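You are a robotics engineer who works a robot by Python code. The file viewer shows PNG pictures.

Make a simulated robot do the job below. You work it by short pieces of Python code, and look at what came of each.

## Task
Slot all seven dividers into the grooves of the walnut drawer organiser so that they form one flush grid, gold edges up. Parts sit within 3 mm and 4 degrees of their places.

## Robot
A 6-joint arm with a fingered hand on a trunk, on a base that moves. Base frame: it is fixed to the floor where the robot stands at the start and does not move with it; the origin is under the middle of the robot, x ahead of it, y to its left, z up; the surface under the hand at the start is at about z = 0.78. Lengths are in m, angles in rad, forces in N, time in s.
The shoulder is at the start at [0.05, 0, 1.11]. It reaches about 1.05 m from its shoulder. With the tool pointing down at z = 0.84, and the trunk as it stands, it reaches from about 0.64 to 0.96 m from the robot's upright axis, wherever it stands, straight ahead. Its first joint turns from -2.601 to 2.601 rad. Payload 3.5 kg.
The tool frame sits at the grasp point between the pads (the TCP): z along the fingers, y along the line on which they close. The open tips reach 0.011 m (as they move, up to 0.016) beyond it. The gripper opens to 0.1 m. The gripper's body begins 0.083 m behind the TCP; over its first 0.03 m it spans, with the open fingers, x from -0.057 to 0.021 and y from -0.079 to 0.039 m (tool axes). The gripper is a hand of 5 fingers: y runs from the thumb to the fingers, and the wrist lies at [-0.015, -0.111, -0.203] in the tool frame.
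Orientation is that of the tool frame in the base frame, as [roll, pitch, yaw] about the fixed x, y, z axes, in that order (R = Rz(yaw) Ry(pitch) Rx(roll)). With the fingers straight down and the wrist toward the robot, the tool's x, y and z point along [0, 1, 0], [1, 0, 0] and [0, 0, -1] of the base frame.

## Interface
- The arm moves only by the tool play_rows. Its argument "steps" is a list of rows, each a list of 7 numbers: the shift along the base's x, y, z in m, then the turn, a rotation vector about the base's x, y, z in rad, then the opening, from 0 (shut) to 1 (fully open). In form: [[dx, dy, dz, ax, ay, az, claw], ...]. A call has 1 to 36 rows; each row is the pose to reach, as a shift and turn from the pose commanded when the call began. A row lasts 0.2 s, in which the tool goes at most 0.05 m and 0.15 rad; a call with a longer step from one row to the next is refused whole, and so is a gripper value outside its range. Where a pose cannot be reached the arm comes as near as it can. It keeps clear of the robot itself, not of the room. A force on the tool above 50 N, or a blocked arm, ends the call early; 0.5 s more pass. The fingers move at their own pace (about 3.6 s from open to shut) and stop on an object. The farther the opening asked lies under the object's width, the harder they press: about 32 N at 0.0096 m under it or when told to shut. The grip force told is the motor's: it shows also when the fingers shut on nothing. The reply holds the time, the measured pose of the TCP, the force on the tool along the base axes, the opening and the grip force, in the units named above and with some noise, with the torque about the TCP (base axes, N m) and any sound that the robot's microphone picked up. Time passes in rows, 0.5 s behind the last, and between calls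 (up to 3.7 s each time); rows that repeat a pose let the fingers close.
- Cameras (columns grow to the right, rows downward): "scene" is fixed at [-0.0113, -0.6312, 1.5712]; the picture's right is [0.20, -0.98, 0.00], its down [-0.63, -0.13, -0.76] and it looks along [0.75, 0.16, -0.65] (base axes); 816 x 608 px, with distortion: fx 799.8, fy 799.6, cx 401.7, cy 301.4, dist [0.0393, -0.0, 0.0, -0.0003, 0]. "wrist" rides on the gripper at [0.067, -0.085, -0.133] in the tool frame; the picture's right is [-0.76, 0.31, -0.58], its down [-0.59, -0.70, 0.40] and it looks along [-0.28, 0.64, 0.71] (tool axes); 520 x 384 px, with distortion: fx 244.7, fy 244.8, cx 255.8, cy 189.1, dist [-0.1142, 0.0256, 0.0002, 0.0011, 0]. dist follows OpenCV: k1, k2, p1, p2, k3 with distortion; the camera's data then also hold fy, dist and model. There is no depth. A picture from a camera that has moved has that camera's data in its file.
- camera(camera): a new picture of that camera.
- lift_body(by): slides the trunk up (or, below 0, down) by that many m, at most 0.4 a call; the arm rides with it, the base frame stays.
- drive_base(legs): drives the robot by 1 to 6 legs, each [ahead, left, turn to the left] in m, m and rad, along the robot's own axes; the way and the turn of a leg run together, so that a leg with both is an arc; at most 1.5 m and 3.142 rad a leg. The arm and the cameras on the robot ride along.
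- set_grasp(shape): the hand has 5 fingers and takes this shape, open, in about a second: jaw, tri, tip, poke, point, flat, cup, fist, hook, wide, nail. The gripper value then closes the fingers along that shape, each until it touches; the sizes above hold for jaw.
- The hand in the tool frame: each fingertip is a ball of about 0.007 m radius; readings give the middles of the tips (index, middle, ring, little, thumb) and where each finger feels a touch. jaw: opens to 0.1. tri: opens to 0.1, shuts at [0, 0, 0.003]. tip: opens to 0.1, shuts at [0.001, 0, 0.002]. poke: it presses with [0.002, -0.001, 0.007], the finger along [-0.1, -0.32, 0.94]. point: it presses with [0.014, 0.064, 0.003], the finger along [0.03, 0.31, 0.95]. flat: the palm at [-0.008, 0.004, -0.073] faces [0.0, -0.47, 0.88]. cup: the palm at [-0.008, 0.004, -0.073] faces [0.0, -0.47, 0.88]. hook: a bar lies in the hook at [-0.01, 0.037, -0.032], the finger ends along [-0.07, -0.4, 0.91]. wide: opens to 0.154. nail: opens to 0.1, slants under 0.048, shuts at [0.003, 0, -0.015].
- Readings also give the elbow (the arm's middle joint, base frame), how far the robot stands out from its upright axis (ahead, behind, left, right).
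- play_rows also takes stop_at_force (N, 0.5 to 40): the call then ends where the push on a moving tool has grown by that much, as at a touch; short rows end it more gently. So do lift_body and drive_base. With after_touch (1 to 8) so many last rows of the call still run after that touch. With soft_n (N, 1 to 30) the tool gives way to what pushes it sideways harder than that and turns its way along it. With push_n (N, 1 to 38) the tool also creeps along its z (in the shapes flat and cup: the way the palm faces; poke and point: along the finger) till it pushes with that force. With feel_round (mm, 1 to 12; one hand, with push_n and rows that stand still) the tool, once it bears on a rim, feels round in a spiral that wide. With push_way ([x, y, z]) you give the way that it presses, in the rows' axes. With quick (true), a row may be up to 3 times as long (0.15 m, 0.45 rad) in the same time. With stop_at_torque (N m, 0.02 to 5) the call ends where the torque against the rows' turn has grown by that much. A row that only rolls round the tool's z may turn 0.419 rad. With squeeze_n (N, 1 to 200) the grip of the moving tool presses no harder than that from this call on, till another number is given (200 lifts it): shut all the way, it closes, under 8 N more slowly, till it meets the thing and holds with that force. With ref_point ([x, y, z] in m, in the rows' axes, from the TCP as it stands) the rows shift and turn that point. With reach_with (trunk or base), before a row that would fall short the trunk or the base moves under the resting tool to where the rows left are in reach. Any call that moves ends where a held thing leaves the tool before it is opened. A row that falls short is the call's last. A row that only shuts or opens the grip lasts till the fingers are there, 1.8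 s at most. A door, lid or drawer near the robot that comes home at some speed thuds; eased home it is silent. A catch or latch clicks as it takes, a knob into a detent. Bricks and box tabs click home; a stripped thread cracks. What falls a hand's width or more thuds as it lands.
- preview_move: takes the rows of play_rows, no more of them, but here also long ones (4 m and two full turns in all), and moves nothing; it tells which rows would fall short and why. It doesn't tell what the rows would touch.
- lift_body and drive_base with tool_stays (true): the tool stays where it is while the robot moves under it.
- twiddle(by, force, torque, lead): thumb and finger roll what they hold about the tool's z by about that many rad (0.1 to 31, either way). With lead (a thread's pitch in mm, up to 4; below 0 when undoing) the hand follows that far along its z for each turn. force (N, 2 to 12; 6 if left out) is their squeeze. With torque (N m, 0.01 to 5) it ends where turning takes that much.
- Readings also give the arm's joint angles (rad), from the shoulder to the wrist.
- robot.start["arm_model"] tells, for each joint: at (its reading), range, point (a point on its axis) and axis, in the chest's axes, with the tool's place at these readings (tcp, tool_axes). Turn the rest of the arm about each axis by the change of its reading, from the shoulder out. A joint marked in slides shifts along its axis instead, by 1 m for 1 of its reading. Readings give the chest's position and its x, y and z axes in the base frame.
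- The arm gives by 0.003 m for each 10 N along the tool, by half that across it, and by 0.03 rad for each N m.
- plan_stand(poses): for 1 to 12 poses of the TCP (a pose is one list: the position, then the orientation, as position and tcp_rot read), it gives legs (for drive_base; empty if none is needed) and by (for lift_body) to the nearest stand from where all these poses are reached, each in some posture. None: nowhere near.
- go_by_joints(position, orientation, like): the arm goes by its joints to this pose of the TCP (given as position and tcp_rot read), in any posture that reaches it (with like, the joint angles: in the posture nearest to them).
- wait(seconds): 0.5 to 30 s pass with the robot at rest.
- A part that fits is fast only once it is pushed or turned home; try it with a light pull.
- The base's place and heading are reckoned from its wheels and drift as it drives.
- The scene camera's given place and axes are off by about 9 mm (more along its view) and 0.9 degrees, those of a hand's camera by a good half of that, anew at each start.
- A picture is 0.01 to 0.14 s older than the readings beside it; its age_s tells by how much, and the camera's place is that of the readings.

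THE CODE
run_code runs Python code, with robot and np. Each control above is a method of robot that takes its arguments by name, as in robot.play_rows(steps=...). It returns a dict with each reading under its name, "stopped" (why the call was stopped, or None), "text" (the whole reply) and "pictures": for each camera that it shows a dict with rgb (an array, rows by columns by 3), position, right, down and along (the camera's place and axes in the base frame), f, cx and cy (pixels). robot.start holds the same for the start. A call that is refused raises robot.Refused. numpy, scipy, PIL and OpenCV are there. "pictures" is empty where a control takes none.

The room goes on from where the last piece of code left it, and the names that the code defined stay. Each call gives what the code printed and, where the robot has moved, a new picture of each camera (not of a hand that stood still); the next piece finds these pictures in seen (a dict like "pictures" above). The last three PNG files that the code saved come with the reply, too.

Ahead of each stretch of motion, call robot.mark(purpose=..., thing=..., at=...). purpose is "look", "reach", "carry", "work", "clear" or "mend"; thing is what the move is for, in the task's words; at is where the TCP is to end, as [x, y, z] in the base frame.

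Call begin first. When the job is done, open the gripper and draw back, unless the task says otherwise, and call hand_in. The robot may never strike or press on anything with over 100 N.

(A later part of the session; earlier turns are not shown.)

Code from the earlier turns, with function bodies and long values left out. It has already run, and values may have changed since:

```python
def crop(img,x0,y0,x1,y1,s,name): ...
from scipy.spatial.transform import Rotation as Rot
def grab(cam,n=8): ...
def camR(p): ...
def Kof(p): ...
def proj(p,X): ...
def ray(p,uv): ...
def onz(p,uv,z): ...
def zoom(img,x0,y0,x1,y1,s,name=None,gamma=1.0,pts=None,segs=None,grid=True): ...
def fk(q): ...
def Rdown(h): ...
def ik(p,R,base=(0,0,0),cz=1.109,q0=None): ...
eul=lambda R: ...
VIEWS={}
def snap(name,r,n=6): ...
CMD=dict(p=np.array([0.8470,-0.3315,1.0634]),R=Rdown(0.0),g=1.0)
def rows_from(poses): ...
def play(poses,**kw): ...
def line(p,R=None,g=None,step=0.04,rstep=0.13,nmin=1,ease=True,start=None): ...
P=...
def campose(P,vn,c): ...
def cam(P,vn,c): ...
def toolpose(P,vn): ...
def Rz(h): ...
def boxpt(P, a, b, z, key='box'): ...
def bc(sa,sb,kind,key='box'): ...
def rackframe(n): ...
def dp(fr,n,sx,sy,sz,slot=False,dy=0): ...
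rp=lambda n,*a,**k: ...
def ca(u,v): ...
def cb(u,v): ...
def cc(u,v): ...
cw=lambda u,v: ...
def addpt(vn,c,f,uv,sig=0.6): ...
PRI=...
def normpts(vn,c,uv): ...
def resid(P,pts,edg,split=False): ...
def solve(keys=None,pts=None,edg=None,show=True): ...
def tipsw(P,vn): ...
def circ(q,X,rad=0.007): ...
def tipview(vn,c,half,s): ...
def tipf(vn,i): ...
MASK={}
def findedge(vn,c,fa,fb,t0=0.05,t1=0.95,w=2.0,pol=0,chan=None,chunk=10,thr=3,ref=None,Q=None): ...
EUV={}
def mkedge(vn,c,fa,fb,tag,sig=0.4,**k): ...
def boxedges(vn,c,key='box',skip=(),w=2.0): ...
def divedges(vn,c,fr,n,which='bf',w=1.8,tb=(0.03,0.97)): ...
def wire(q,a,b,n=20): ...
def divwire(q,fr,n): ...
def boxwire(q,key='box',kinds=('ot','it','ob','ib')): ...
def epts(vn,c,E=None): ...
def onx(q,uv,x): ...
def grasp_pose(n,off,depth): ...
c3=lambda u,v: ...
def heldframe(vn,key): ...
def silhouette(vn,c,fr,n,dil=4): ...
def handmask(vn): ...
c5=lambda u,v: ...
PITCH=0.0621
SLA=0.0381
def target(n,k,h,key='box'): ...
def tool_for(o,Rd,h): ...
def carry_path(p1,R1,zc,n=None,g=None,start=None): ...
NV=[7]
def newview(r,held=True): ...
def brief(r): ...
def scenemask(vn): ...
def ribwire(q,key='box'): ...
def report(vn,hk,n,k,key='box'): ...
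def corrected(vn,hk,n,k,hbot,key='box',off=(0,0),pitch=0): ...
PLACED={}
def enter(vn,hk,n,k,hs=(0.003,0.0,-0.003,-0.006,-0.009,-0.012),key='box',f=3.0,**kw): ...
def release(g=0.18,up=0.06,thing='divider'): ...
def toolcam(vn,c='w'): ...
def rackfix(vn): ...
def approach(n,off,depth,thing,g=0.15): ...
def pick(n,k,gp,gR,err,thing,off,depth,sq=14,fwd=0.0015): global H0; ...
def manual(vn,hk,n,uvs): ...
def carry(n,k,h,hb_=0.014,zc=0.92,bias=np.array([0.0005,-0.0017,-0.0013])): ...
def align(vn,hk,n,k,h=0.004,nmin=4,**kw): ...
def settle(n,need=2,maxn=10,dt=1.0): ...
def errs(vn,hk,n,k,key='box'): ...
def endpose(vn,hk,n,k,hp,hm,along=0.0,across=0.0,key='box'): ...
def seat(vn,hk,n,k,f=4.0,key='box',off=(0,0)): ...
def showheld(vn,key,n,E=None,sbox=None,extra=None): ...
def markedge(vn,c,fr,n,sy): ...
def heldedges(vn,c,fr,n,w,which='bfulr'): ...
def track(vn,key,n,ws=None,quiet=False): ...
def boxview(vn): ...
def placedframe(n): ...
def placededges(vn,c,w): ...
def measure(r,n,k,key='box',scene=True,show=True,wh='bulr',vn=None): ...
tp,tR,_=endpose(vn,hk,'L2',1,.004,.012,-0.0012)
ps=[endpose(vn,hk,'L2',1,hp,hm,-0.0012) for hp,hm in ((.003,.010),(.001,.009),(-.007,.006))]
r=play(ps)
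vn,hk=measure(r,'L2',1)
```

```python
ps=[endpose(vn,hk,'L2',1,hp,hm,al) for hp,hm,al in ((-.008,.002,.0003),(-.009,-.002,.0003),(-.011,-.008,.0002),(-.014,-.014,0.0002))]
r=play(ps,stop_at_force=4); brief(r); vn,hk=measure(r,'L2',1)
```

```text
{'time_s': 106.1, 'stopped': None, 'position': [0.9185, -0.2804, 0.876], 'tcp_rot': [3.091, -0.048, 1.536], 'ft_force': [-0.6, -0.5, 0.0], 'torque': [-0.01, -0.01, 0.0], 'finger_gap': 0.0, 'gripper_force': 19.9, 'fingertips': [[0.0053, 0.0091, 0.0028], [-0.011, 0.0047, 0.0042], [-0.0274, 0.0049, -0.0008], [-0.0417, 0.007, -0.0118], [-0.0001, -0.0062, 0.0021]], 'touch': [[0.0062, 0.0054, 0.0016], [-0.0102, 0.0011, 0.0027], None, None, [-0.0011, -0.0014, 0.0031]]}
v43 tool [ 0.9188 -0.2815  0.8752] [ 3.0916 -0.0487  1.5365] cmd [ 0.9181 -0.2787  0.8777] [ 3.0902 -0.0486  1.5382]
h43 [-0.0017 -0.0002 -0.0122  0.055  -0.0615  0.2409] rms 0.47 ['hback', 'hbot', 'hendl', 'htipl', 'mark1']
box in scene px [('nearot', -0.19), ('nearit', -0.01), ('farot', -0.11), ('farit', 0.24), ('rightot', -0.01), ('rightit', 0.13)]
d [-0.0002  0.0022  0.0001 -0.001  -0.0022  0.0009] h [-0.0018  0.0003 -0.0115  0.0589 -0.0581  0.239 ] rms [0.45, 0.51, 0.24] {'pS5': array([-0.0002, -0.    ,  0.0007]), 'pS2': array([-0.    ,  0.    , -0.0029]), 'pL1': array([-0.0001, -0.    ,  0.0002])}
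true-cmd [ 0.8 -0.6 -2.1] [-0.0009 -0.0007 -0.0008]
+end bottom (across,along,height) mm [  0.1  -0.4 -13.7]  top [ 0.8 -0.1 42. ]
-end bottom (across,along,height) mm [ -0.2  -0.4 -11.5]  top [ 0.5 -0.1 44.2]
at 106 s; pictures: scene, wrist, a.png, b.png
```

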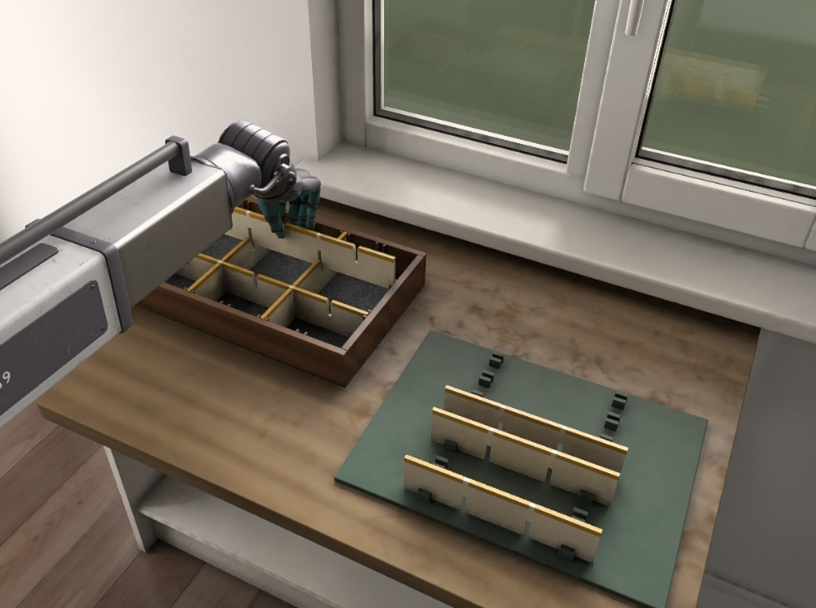

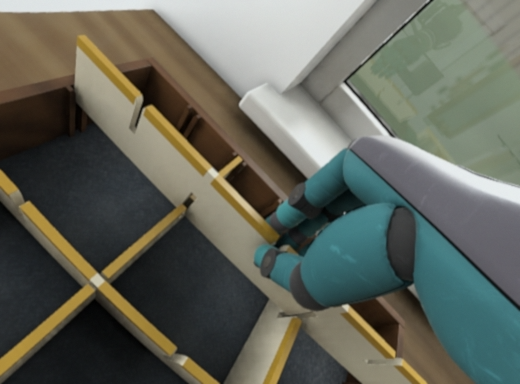

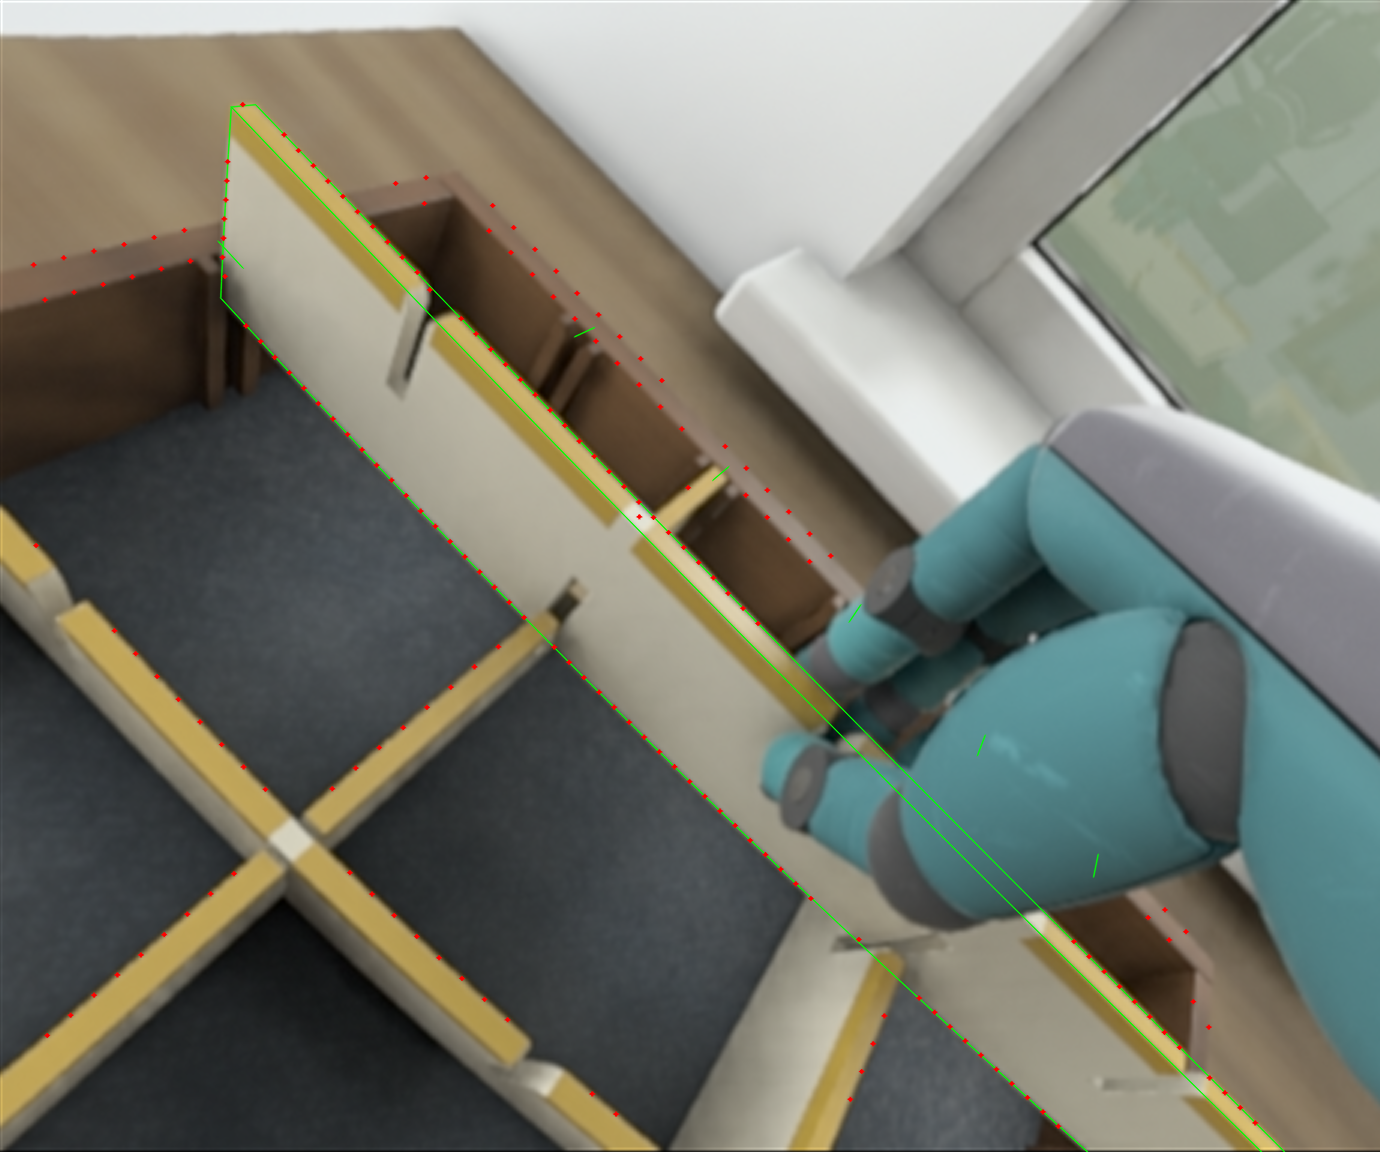

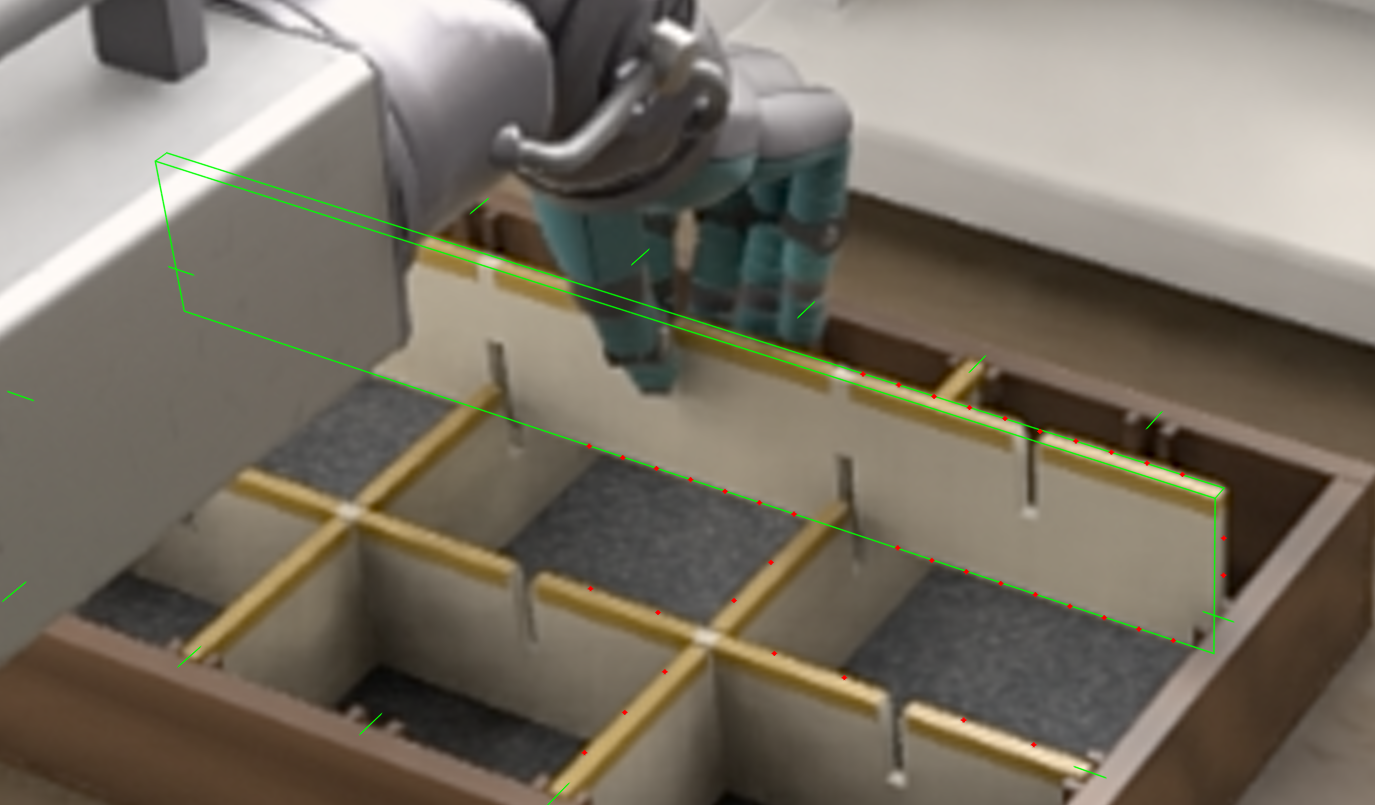

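```python
vn,hk=seat(vn,hk,'L2',1,f=5.0)
```

```text
STOPPED stopped in row 9: the force on the tool changed by as much as was asked; the commanded pose now lies on the row's line, as far along as the tool got
{'time_s': 109.0, 'stopped': "stopped in row 9: the force on the tool changed by as much as was asked; the commanded pose now lies on the row's line, as far along as the tool got", 'position': [0.9184, -0.2788, 0.8331], 'tcp_rot': [3.076, -0.049, 1.536], 'ft_force': [0.4, 0.4, 1.5], 'torque': [0.02, 0.04, -0.02], 'finger_gap': 0.0006, 'gripper_force': 20.3, 'fingertips': [[0.0057, 0.0086, 0.0035], [-0.0101, 0.0055, 0.0027], [-0.0274, 0.0049, -0.0008], [-0.0417, 0.007, -0.0118], [-0.0001, -0.0061, 0.0028]], 'touch': [[0.0069, 0.0048, 0.0011], [-0.0091, 0.0012, 0.0034], None, None, [-0.0008, -0.0023, 0.0036]]}
>> ["stopped in row 9: the force on the tool changed by as much as was asked; the commanded pose now lies on the row's line, as far along as the tool got"]
v44 tool [ 0.9176 -0.2793  0.8339] [ 3.0745 -0.0499  1.5382] cmd [ 0.9177 -0.2784  0.8339] [ 3.0771 -0.0514  1.5397]
+end bottom (across,along,height) mm [ -0.5  -0.5 -54.3]  top [-0.6 -0.5  1.4]
-end bottom (across,along,height) mm [ -0.9  -0.5 -54.2]  top [-1.  -0.5  1.5]
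at 109 s; pictures: scene, wrist, a.png, b.png
```

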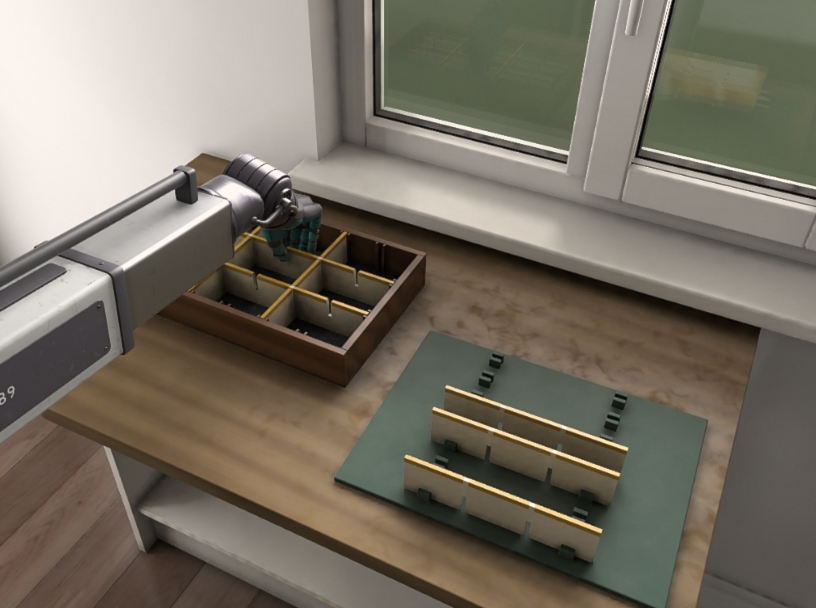

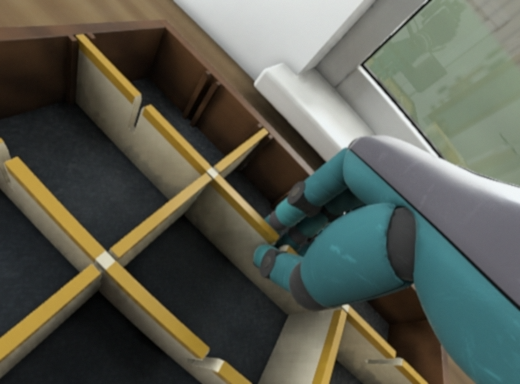

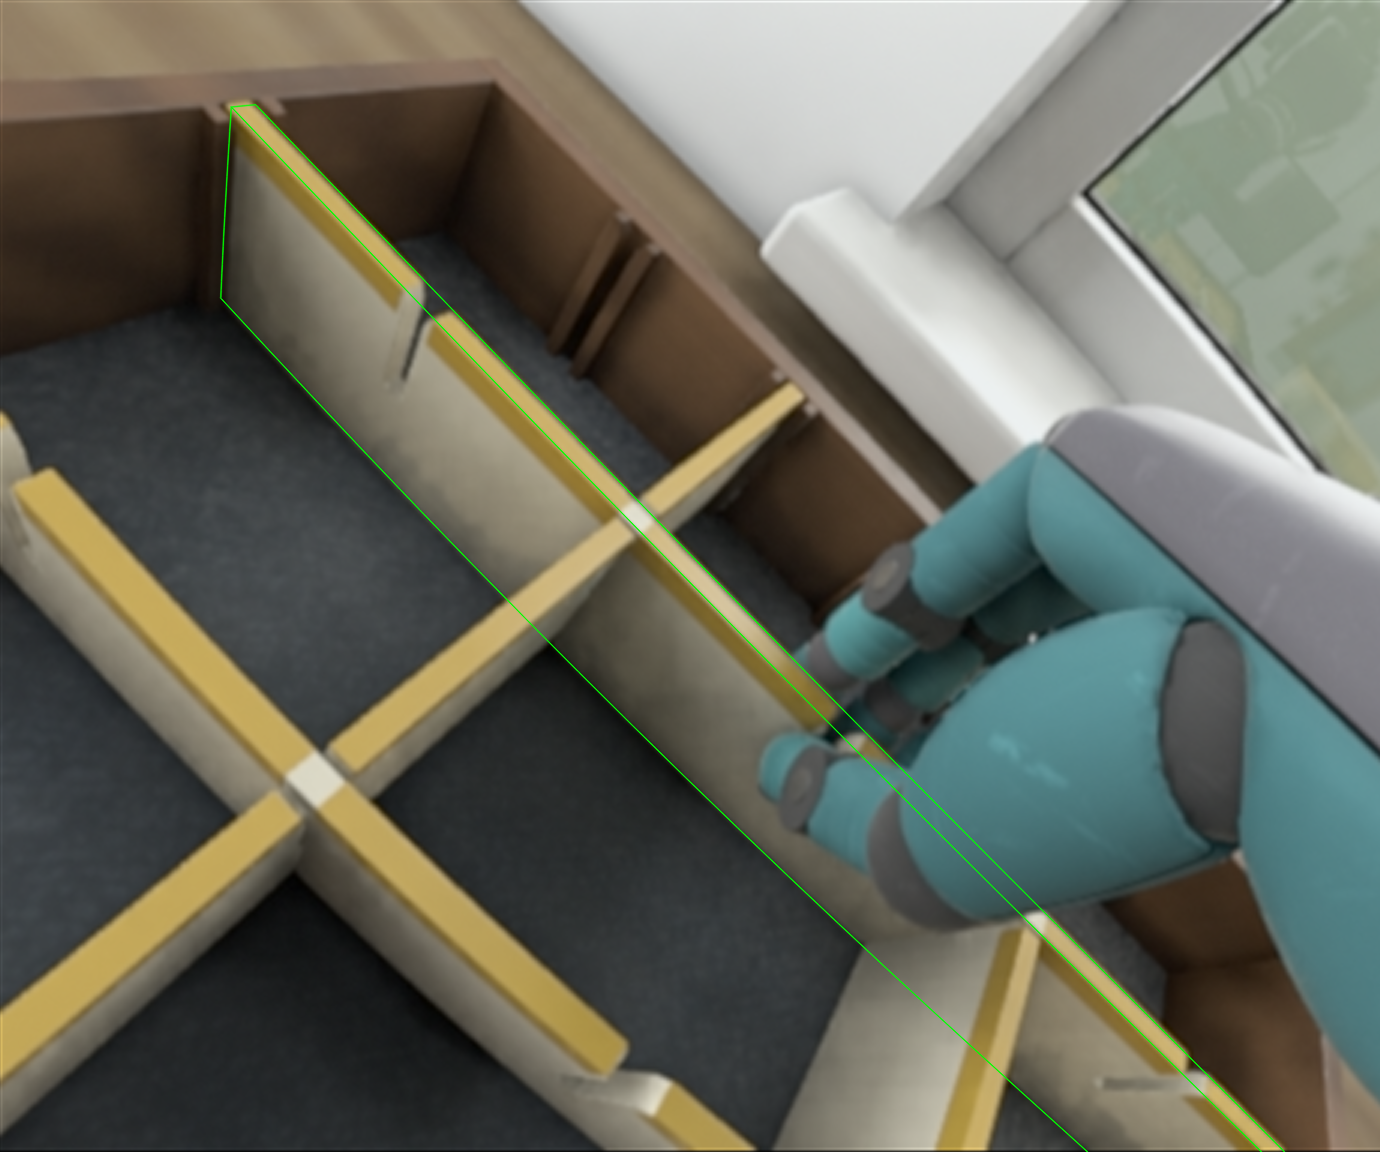

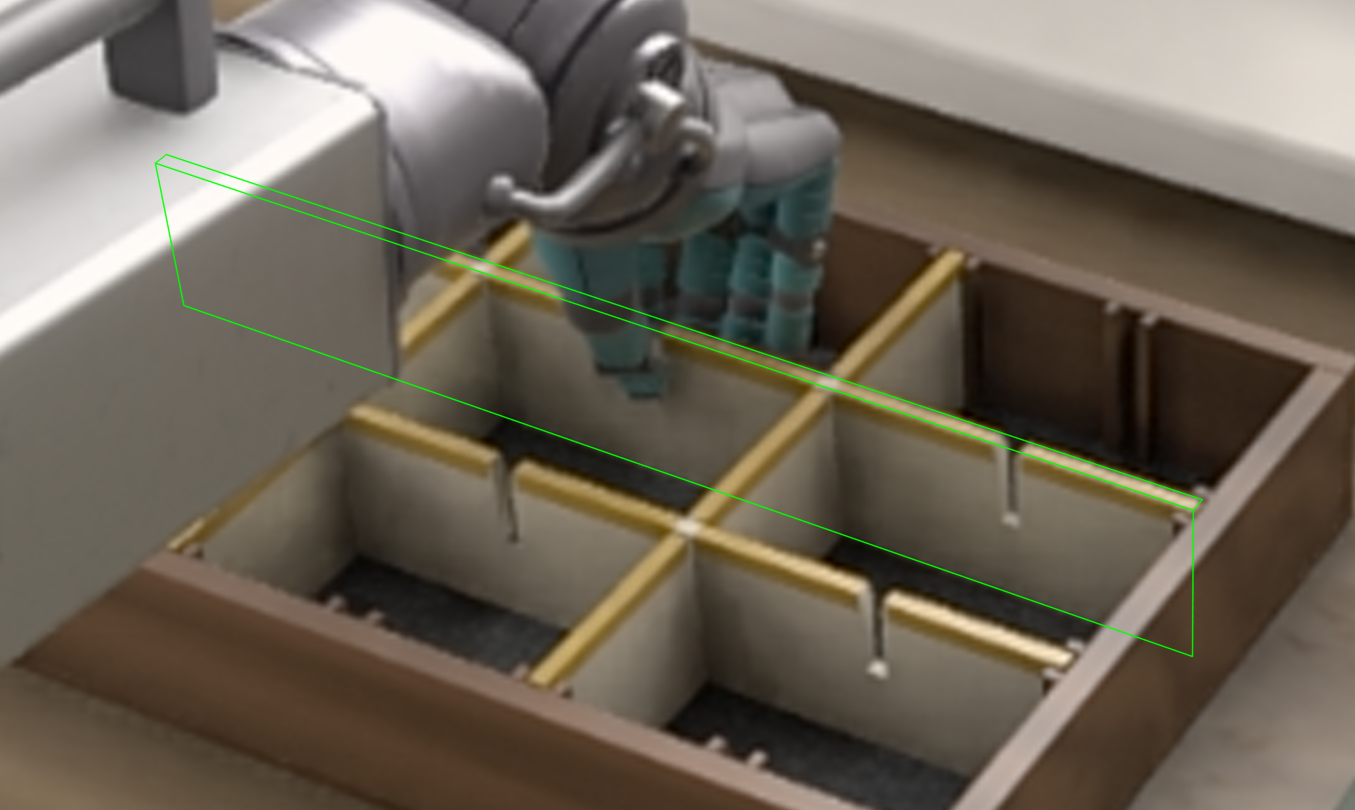

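```python
PLACED['L2']=1
r=release(g=0.17,up=0.045,thing='second long divider')
assert 'touch' not in r
gp,gR,err=approach('S1',0.0135,0.011,'short divider with slots below',g=0.17)
boxview('v%d'%NV[0])
```

```text
{'time_s': 111.5, 'stopped': None, 'position': [0.9185, -0.279, 0.8773], 'tcp_rot': [3.075, -0.048, 1.536], 'ft_force': [0.5, 0.1, -0.3], 'torque': [0.02, 0.01, 0.04], 'finger_gap': 0.0167, 'gripper_force': 0.0, 'fingertips': [[0.0069, 0.0159, 0.0054], [-0.011, 0.0153, 0.0037], [-0.0269, 0.0153, 0.0001], [-0.0417, 0.0183, -0.012], [0.0003, -0.017, 0.0026]]}
{'time_s': 115.6, 'stopped': None, 'position': [0.5418, -0.634, 0.8689], 'tcp_rot': [3.141, -0.001, 1.332], 'ft_force': [-0.3, 0.5, -0.4], 'torque': [0.04, 0.02, -0.01], 'finger_gap': 0.0167, 'gripper_force': 0.1, 'fingertips': [[0.0069, 0.0159, 0.0054], [-0.011, 0.0153, 0.0037], [-0.0269, 0.0153, 0.0001], [-0.0417, 0.0183, -0.012], [0.0003, -0.017, 0.0026]]}
v45 tool [ 0.5422 -0.6352  0.868 ] [ 3.1399 -0.0043  1.3363] cmd [ 0.5415 -0.6327  0.8689] [-3.1416 -0.      1.3317]
rms 0.25 true-cmd [ 0.6 -2.3 -1.1] [ 0.0027 -0.0023  0.0029]
at 116 s; pictures: scene, wrist, a.png, b.png
```

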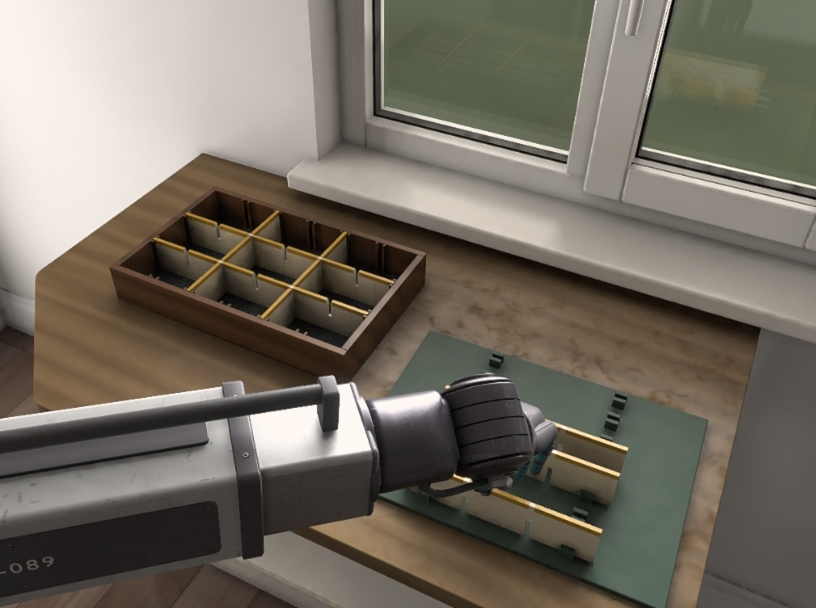

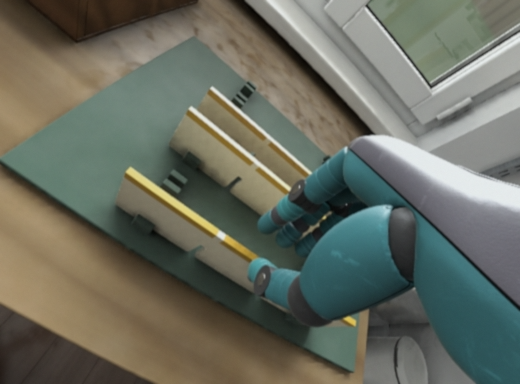

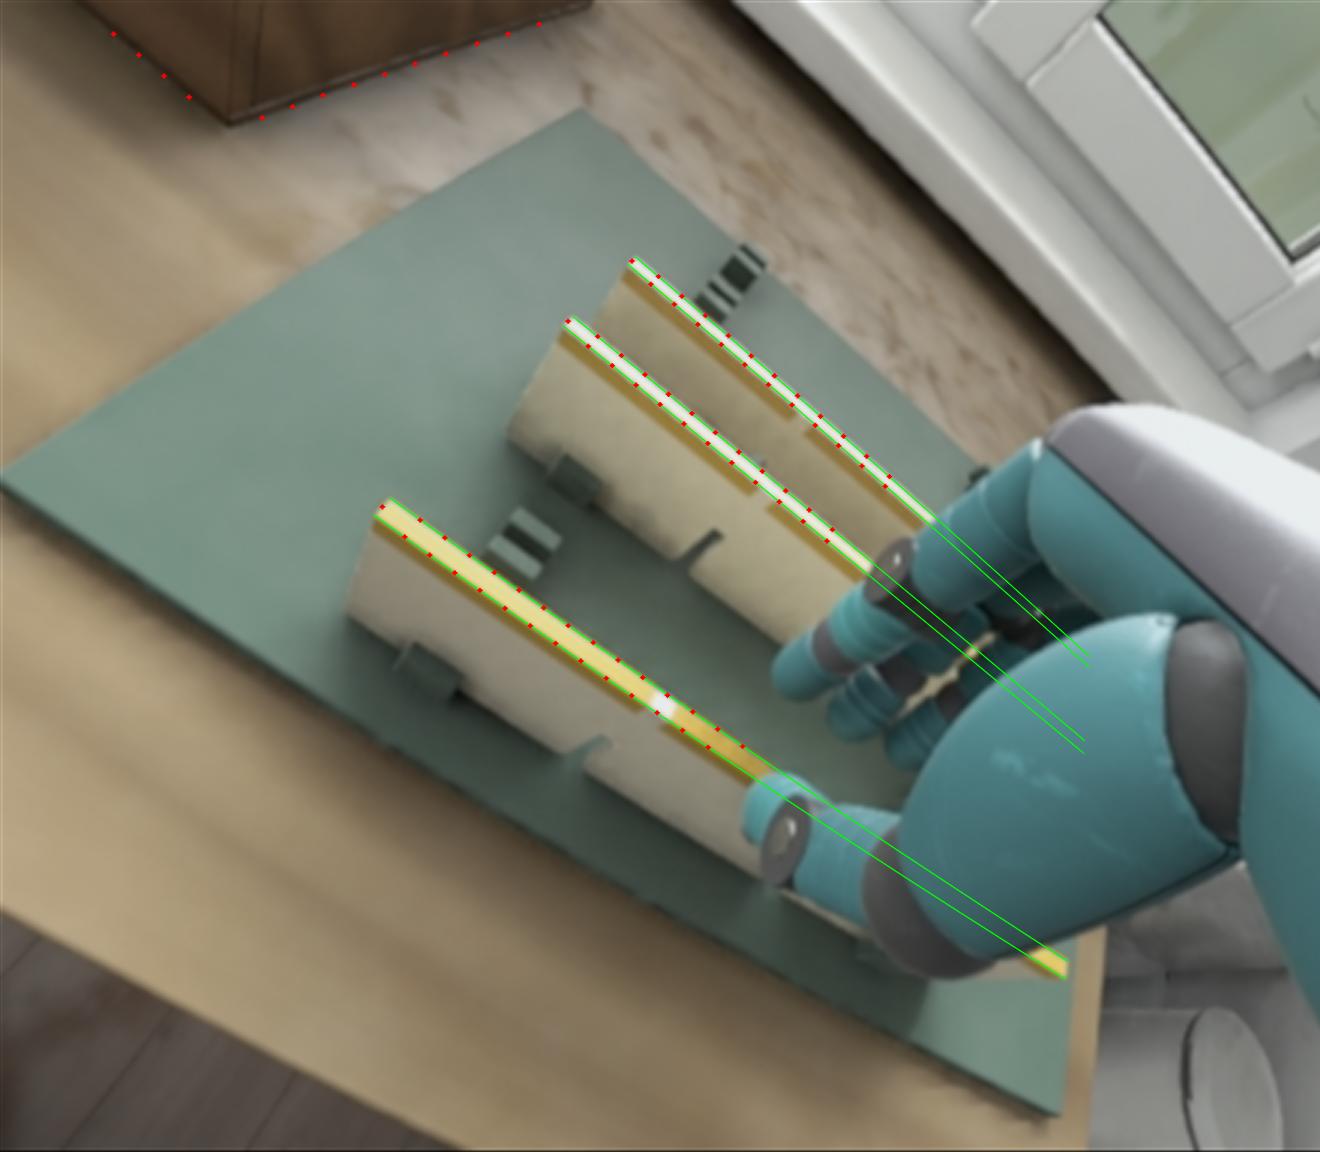

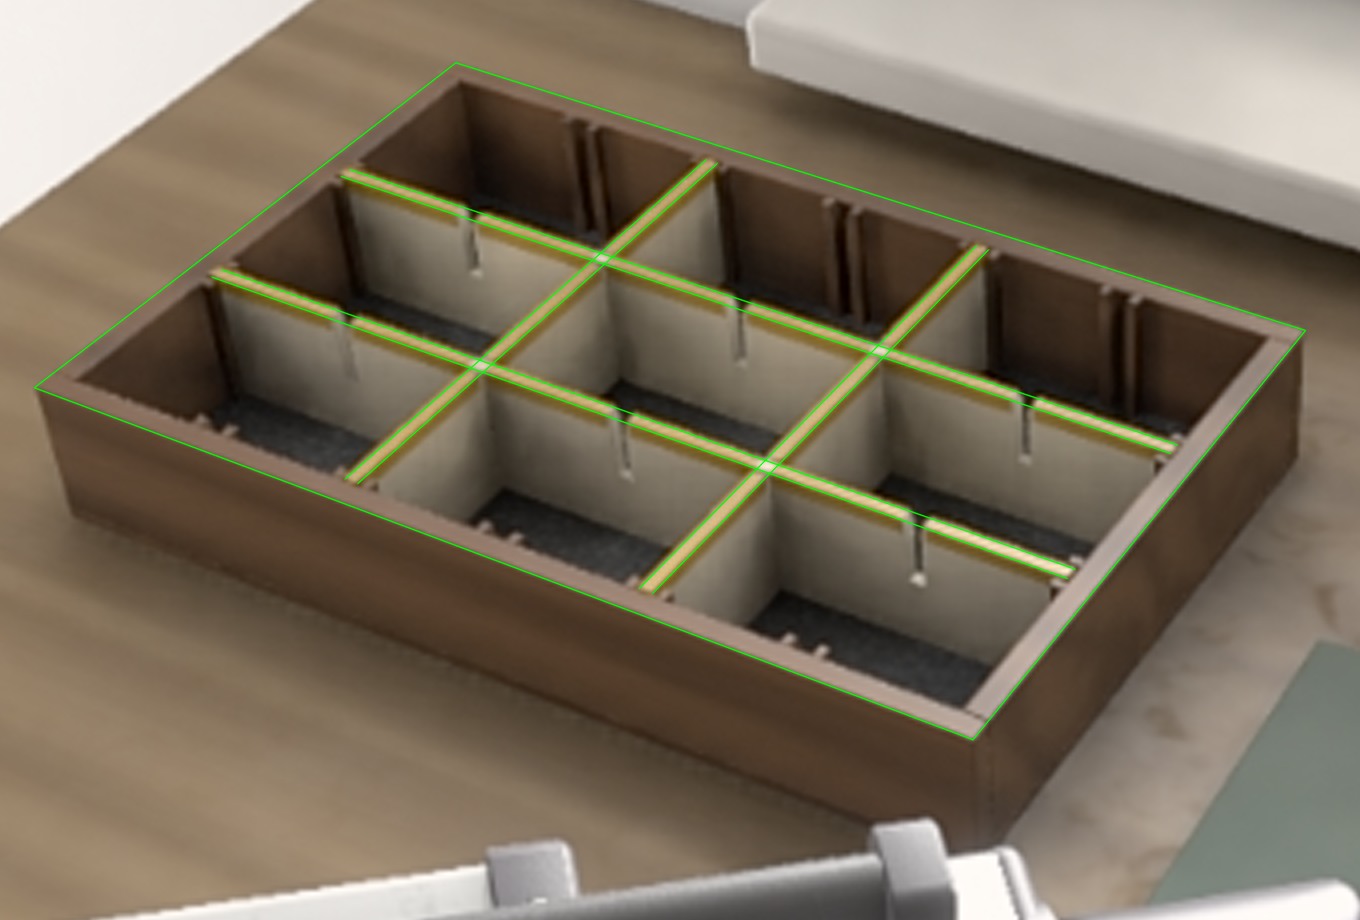

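```python
vn,hk=pick('S1',2,gp,gR,err,'short divider with slots below',0.0135,0.011,sq=20,fwd=0.0028)
```

```text
{'time_s': 120.2, 'stopped': None, 'position': [0.545, -0.6318, 0.8321], 'tcp_rot': [-3.14, -0.001, 1.334], 'ft_force': [0.4, 0.4, -0.4], 'mean force': [-0.48, -0.04, 0.09], 'torque': [0.02, 0.02, 0.04], 'finger_gap': 0.0001, 'gripper_force': 20.0, 'fingertips': [[0.0121, 0.0045, 0.0006], [-0.011, 0.0056, 0.0034], [-0.028, 0.0046, -0.0001], [-0.0417, 0.0111, -0.0106], [0.0, -0.0089, 0.0037]], 'touch': [[0.0121, 0.0012, 0.0009], [-0.0109, -0.0014, 0.0037], [-0.0278, 0.0004, 0.0001], None, [0.0008, -0.0054, 0.0031]]}
{'time_s': 122.1, 'stopped': None, 'position': [0.5437, -0.6329, 0.9197], 'tcp_rot': [3.141, 0.001, 1.33], 'ft_force': [0.4, -0.5, -0.7], 'torque': [-0.01, 0.03, -0.02], 'finger_gap': 0.001, 'gripper_force': 19.9, 'fingertips': [[0.0039, 0.0068, 0.0023], [-0.011, 0.0056, 0.0034], [-0.0266, 0.0019, -0.0005], [-0.0419, 0.0042, -0.0124], [0.0017, -0.0077, 0.0022]], 'touch': [[0.0052, 0.0023, 0.002], [-0.0101, 0.0005, 0.0026], [-0.0258, -0.0048, -0.0008], None, [0.0009, -0.0025, 0.0017]]}
v46 tool [ 0.5438 -0.6316  0.9192] [ 3.1397 -0.0023  1.3331] cmd [ 0.5437 -0.631   0.9201] [-3.1416  0.      1.3317]
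h46 [-0.0116 -0.0041 -0.0111  0.0062  0.0014  0.2668] rms 0.45 ['hback', 'hbot', 'hendl', 'hendr', 'htipl', 'htipr']
at 122 s; pictures: scene, wrist, a.png, b.png
```

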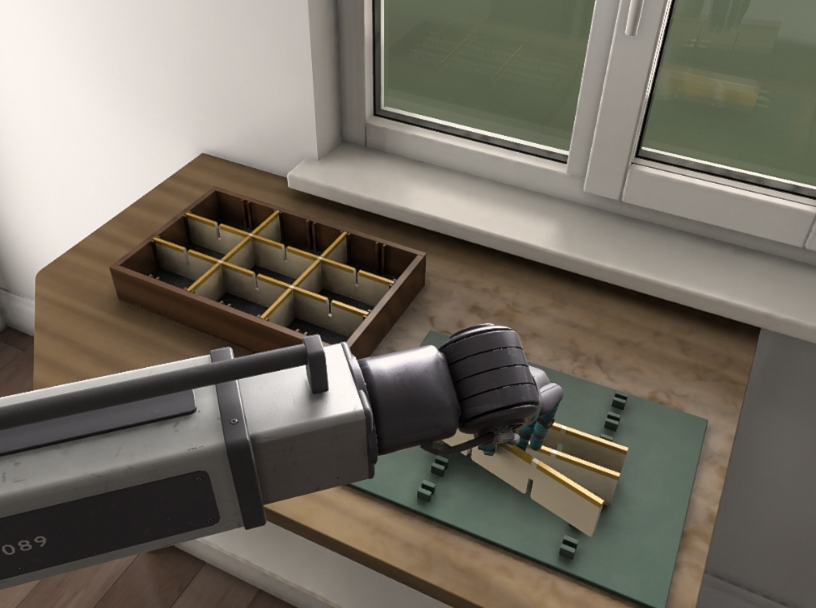

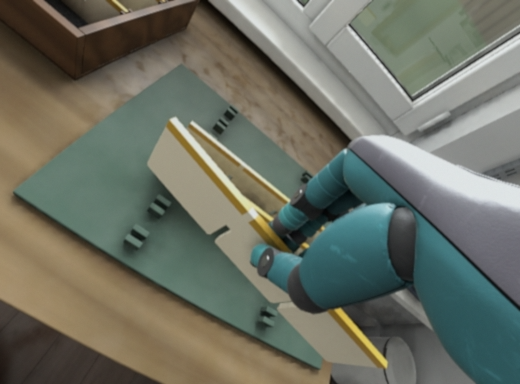

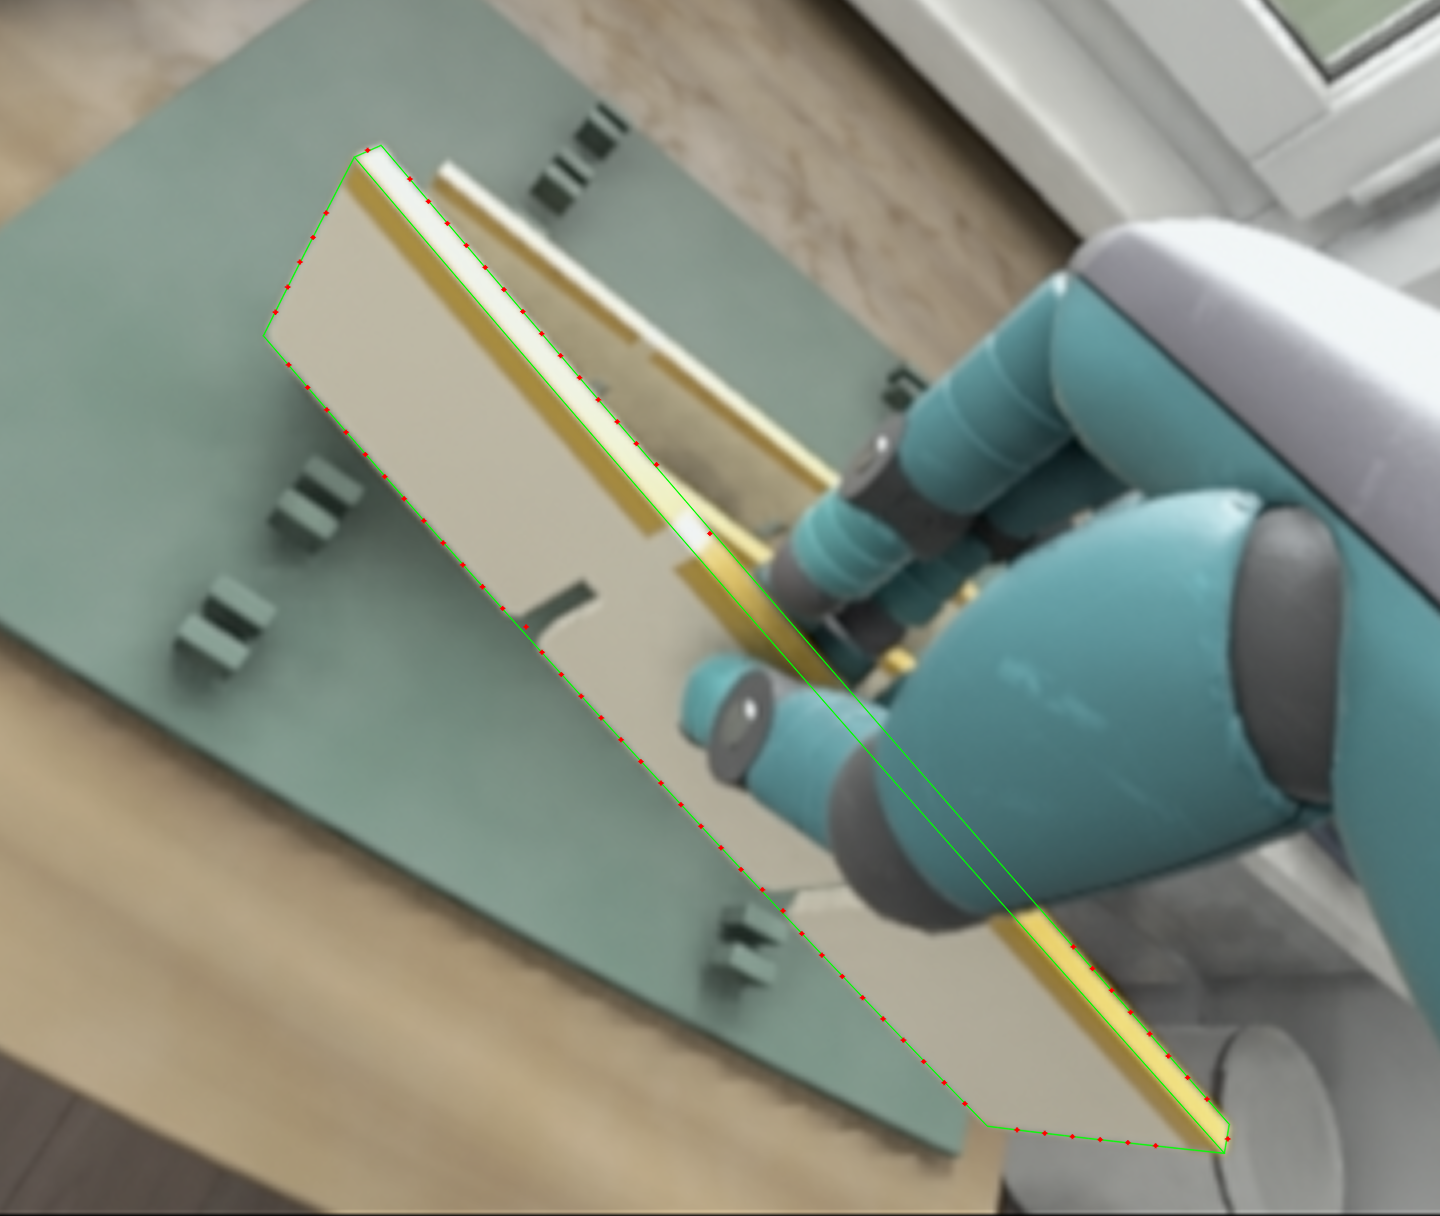

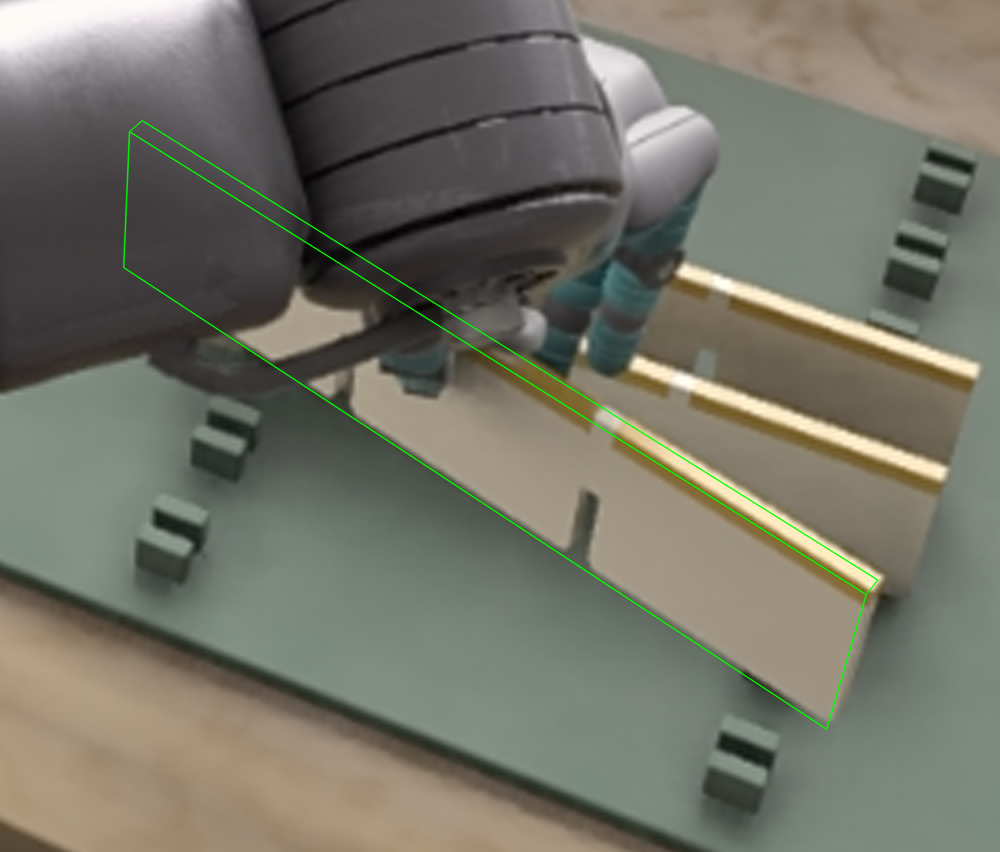

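```python
h=P[hk].copy(); h[3:]=[0.0,0.015,0.23]
r=carry('S1',2,h,hb_=0.013,zc=0.92); vn,hk=measure(r,'S1',2)
```

```text
{'time_s': 127.2, 'stopped': None, 'position': [0.926, -0.1555, 0.9017], 'tcp_rot': [-3.137, 0.013, -0.039], 'ft_force': [-0.3, 0.4, -0.7], 'torque': [0.01, 0.0, -0.01], 'finger_gap': 0.0031, 'gripper_force': 20.1, 'fingertips': [[0.0018, 0.0059, 0.0021], [-0.011, 0.0056, 0.0034], [-0.0273, 0.0039, -0.0023], [-0.0419, 0.0042, -0.0124], [-0.002, -0.0092, 0.0025]], 'touch': [[0.0031, 0.0017, 0.0036], [-0.01, 0.0, 0.0031], [-0.0261, -0.0024, -0.0004], None, [-0.0036, -0.0043, 0.003]]}
v47 tool [ 0.9255 -0.1562  0.9008] [-3.1391  0.01   -0.0398] cmd [ 0.9254 -0.1544  0.9026] [-3.1399  0.0149 -0.0425]
h47 [-0.0154 -0.0048 -0.0097 -0.0702  0.0772  0.1428] rms 0.49 ['hback', 'hbot', 'hendl', 'hendr', 'htipl', 'htipr']
box in scene px [('nearot', -0.18), ('nearit', -0.0), ('farot', 0.08), ('farit', 0.24), ('leftot', 0.0), ('leftit', -0.19), ('rightot', -0.01), ('rightit', 0.14)]
d [ 0.0003  0.0002 -0.0003  0.      0.0038  0.0006] h [-0.0154 -0.0049 -0.0097 -0.0706  0.0772  0.1427] rms [0.86, 0.49, 0.29] {'pS5': array([-0.0002,  0.    , -0.0043]), 'pS2': array([-0.0003,  0.    , -0.0037]), 'pL1': array([0.0002, 0.    , 0.002 ]), 'pL2': array([0.0001, 0.    , 0.0018])}
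true-cmd [-0.  -1.6 -1.8] [ 0.0006 -0.0011  0.0033]
+end bottom (across,along,height) mm [-7.  -1.2 19. ]  top [-10.3  -5.3  74.5]
-end bottom (across,along,height) mm [14.   0.3  3.7]  top [10.7 -3.8 59.1]
at 127 s; pictures: scene, wrist, a.png, b.png
```

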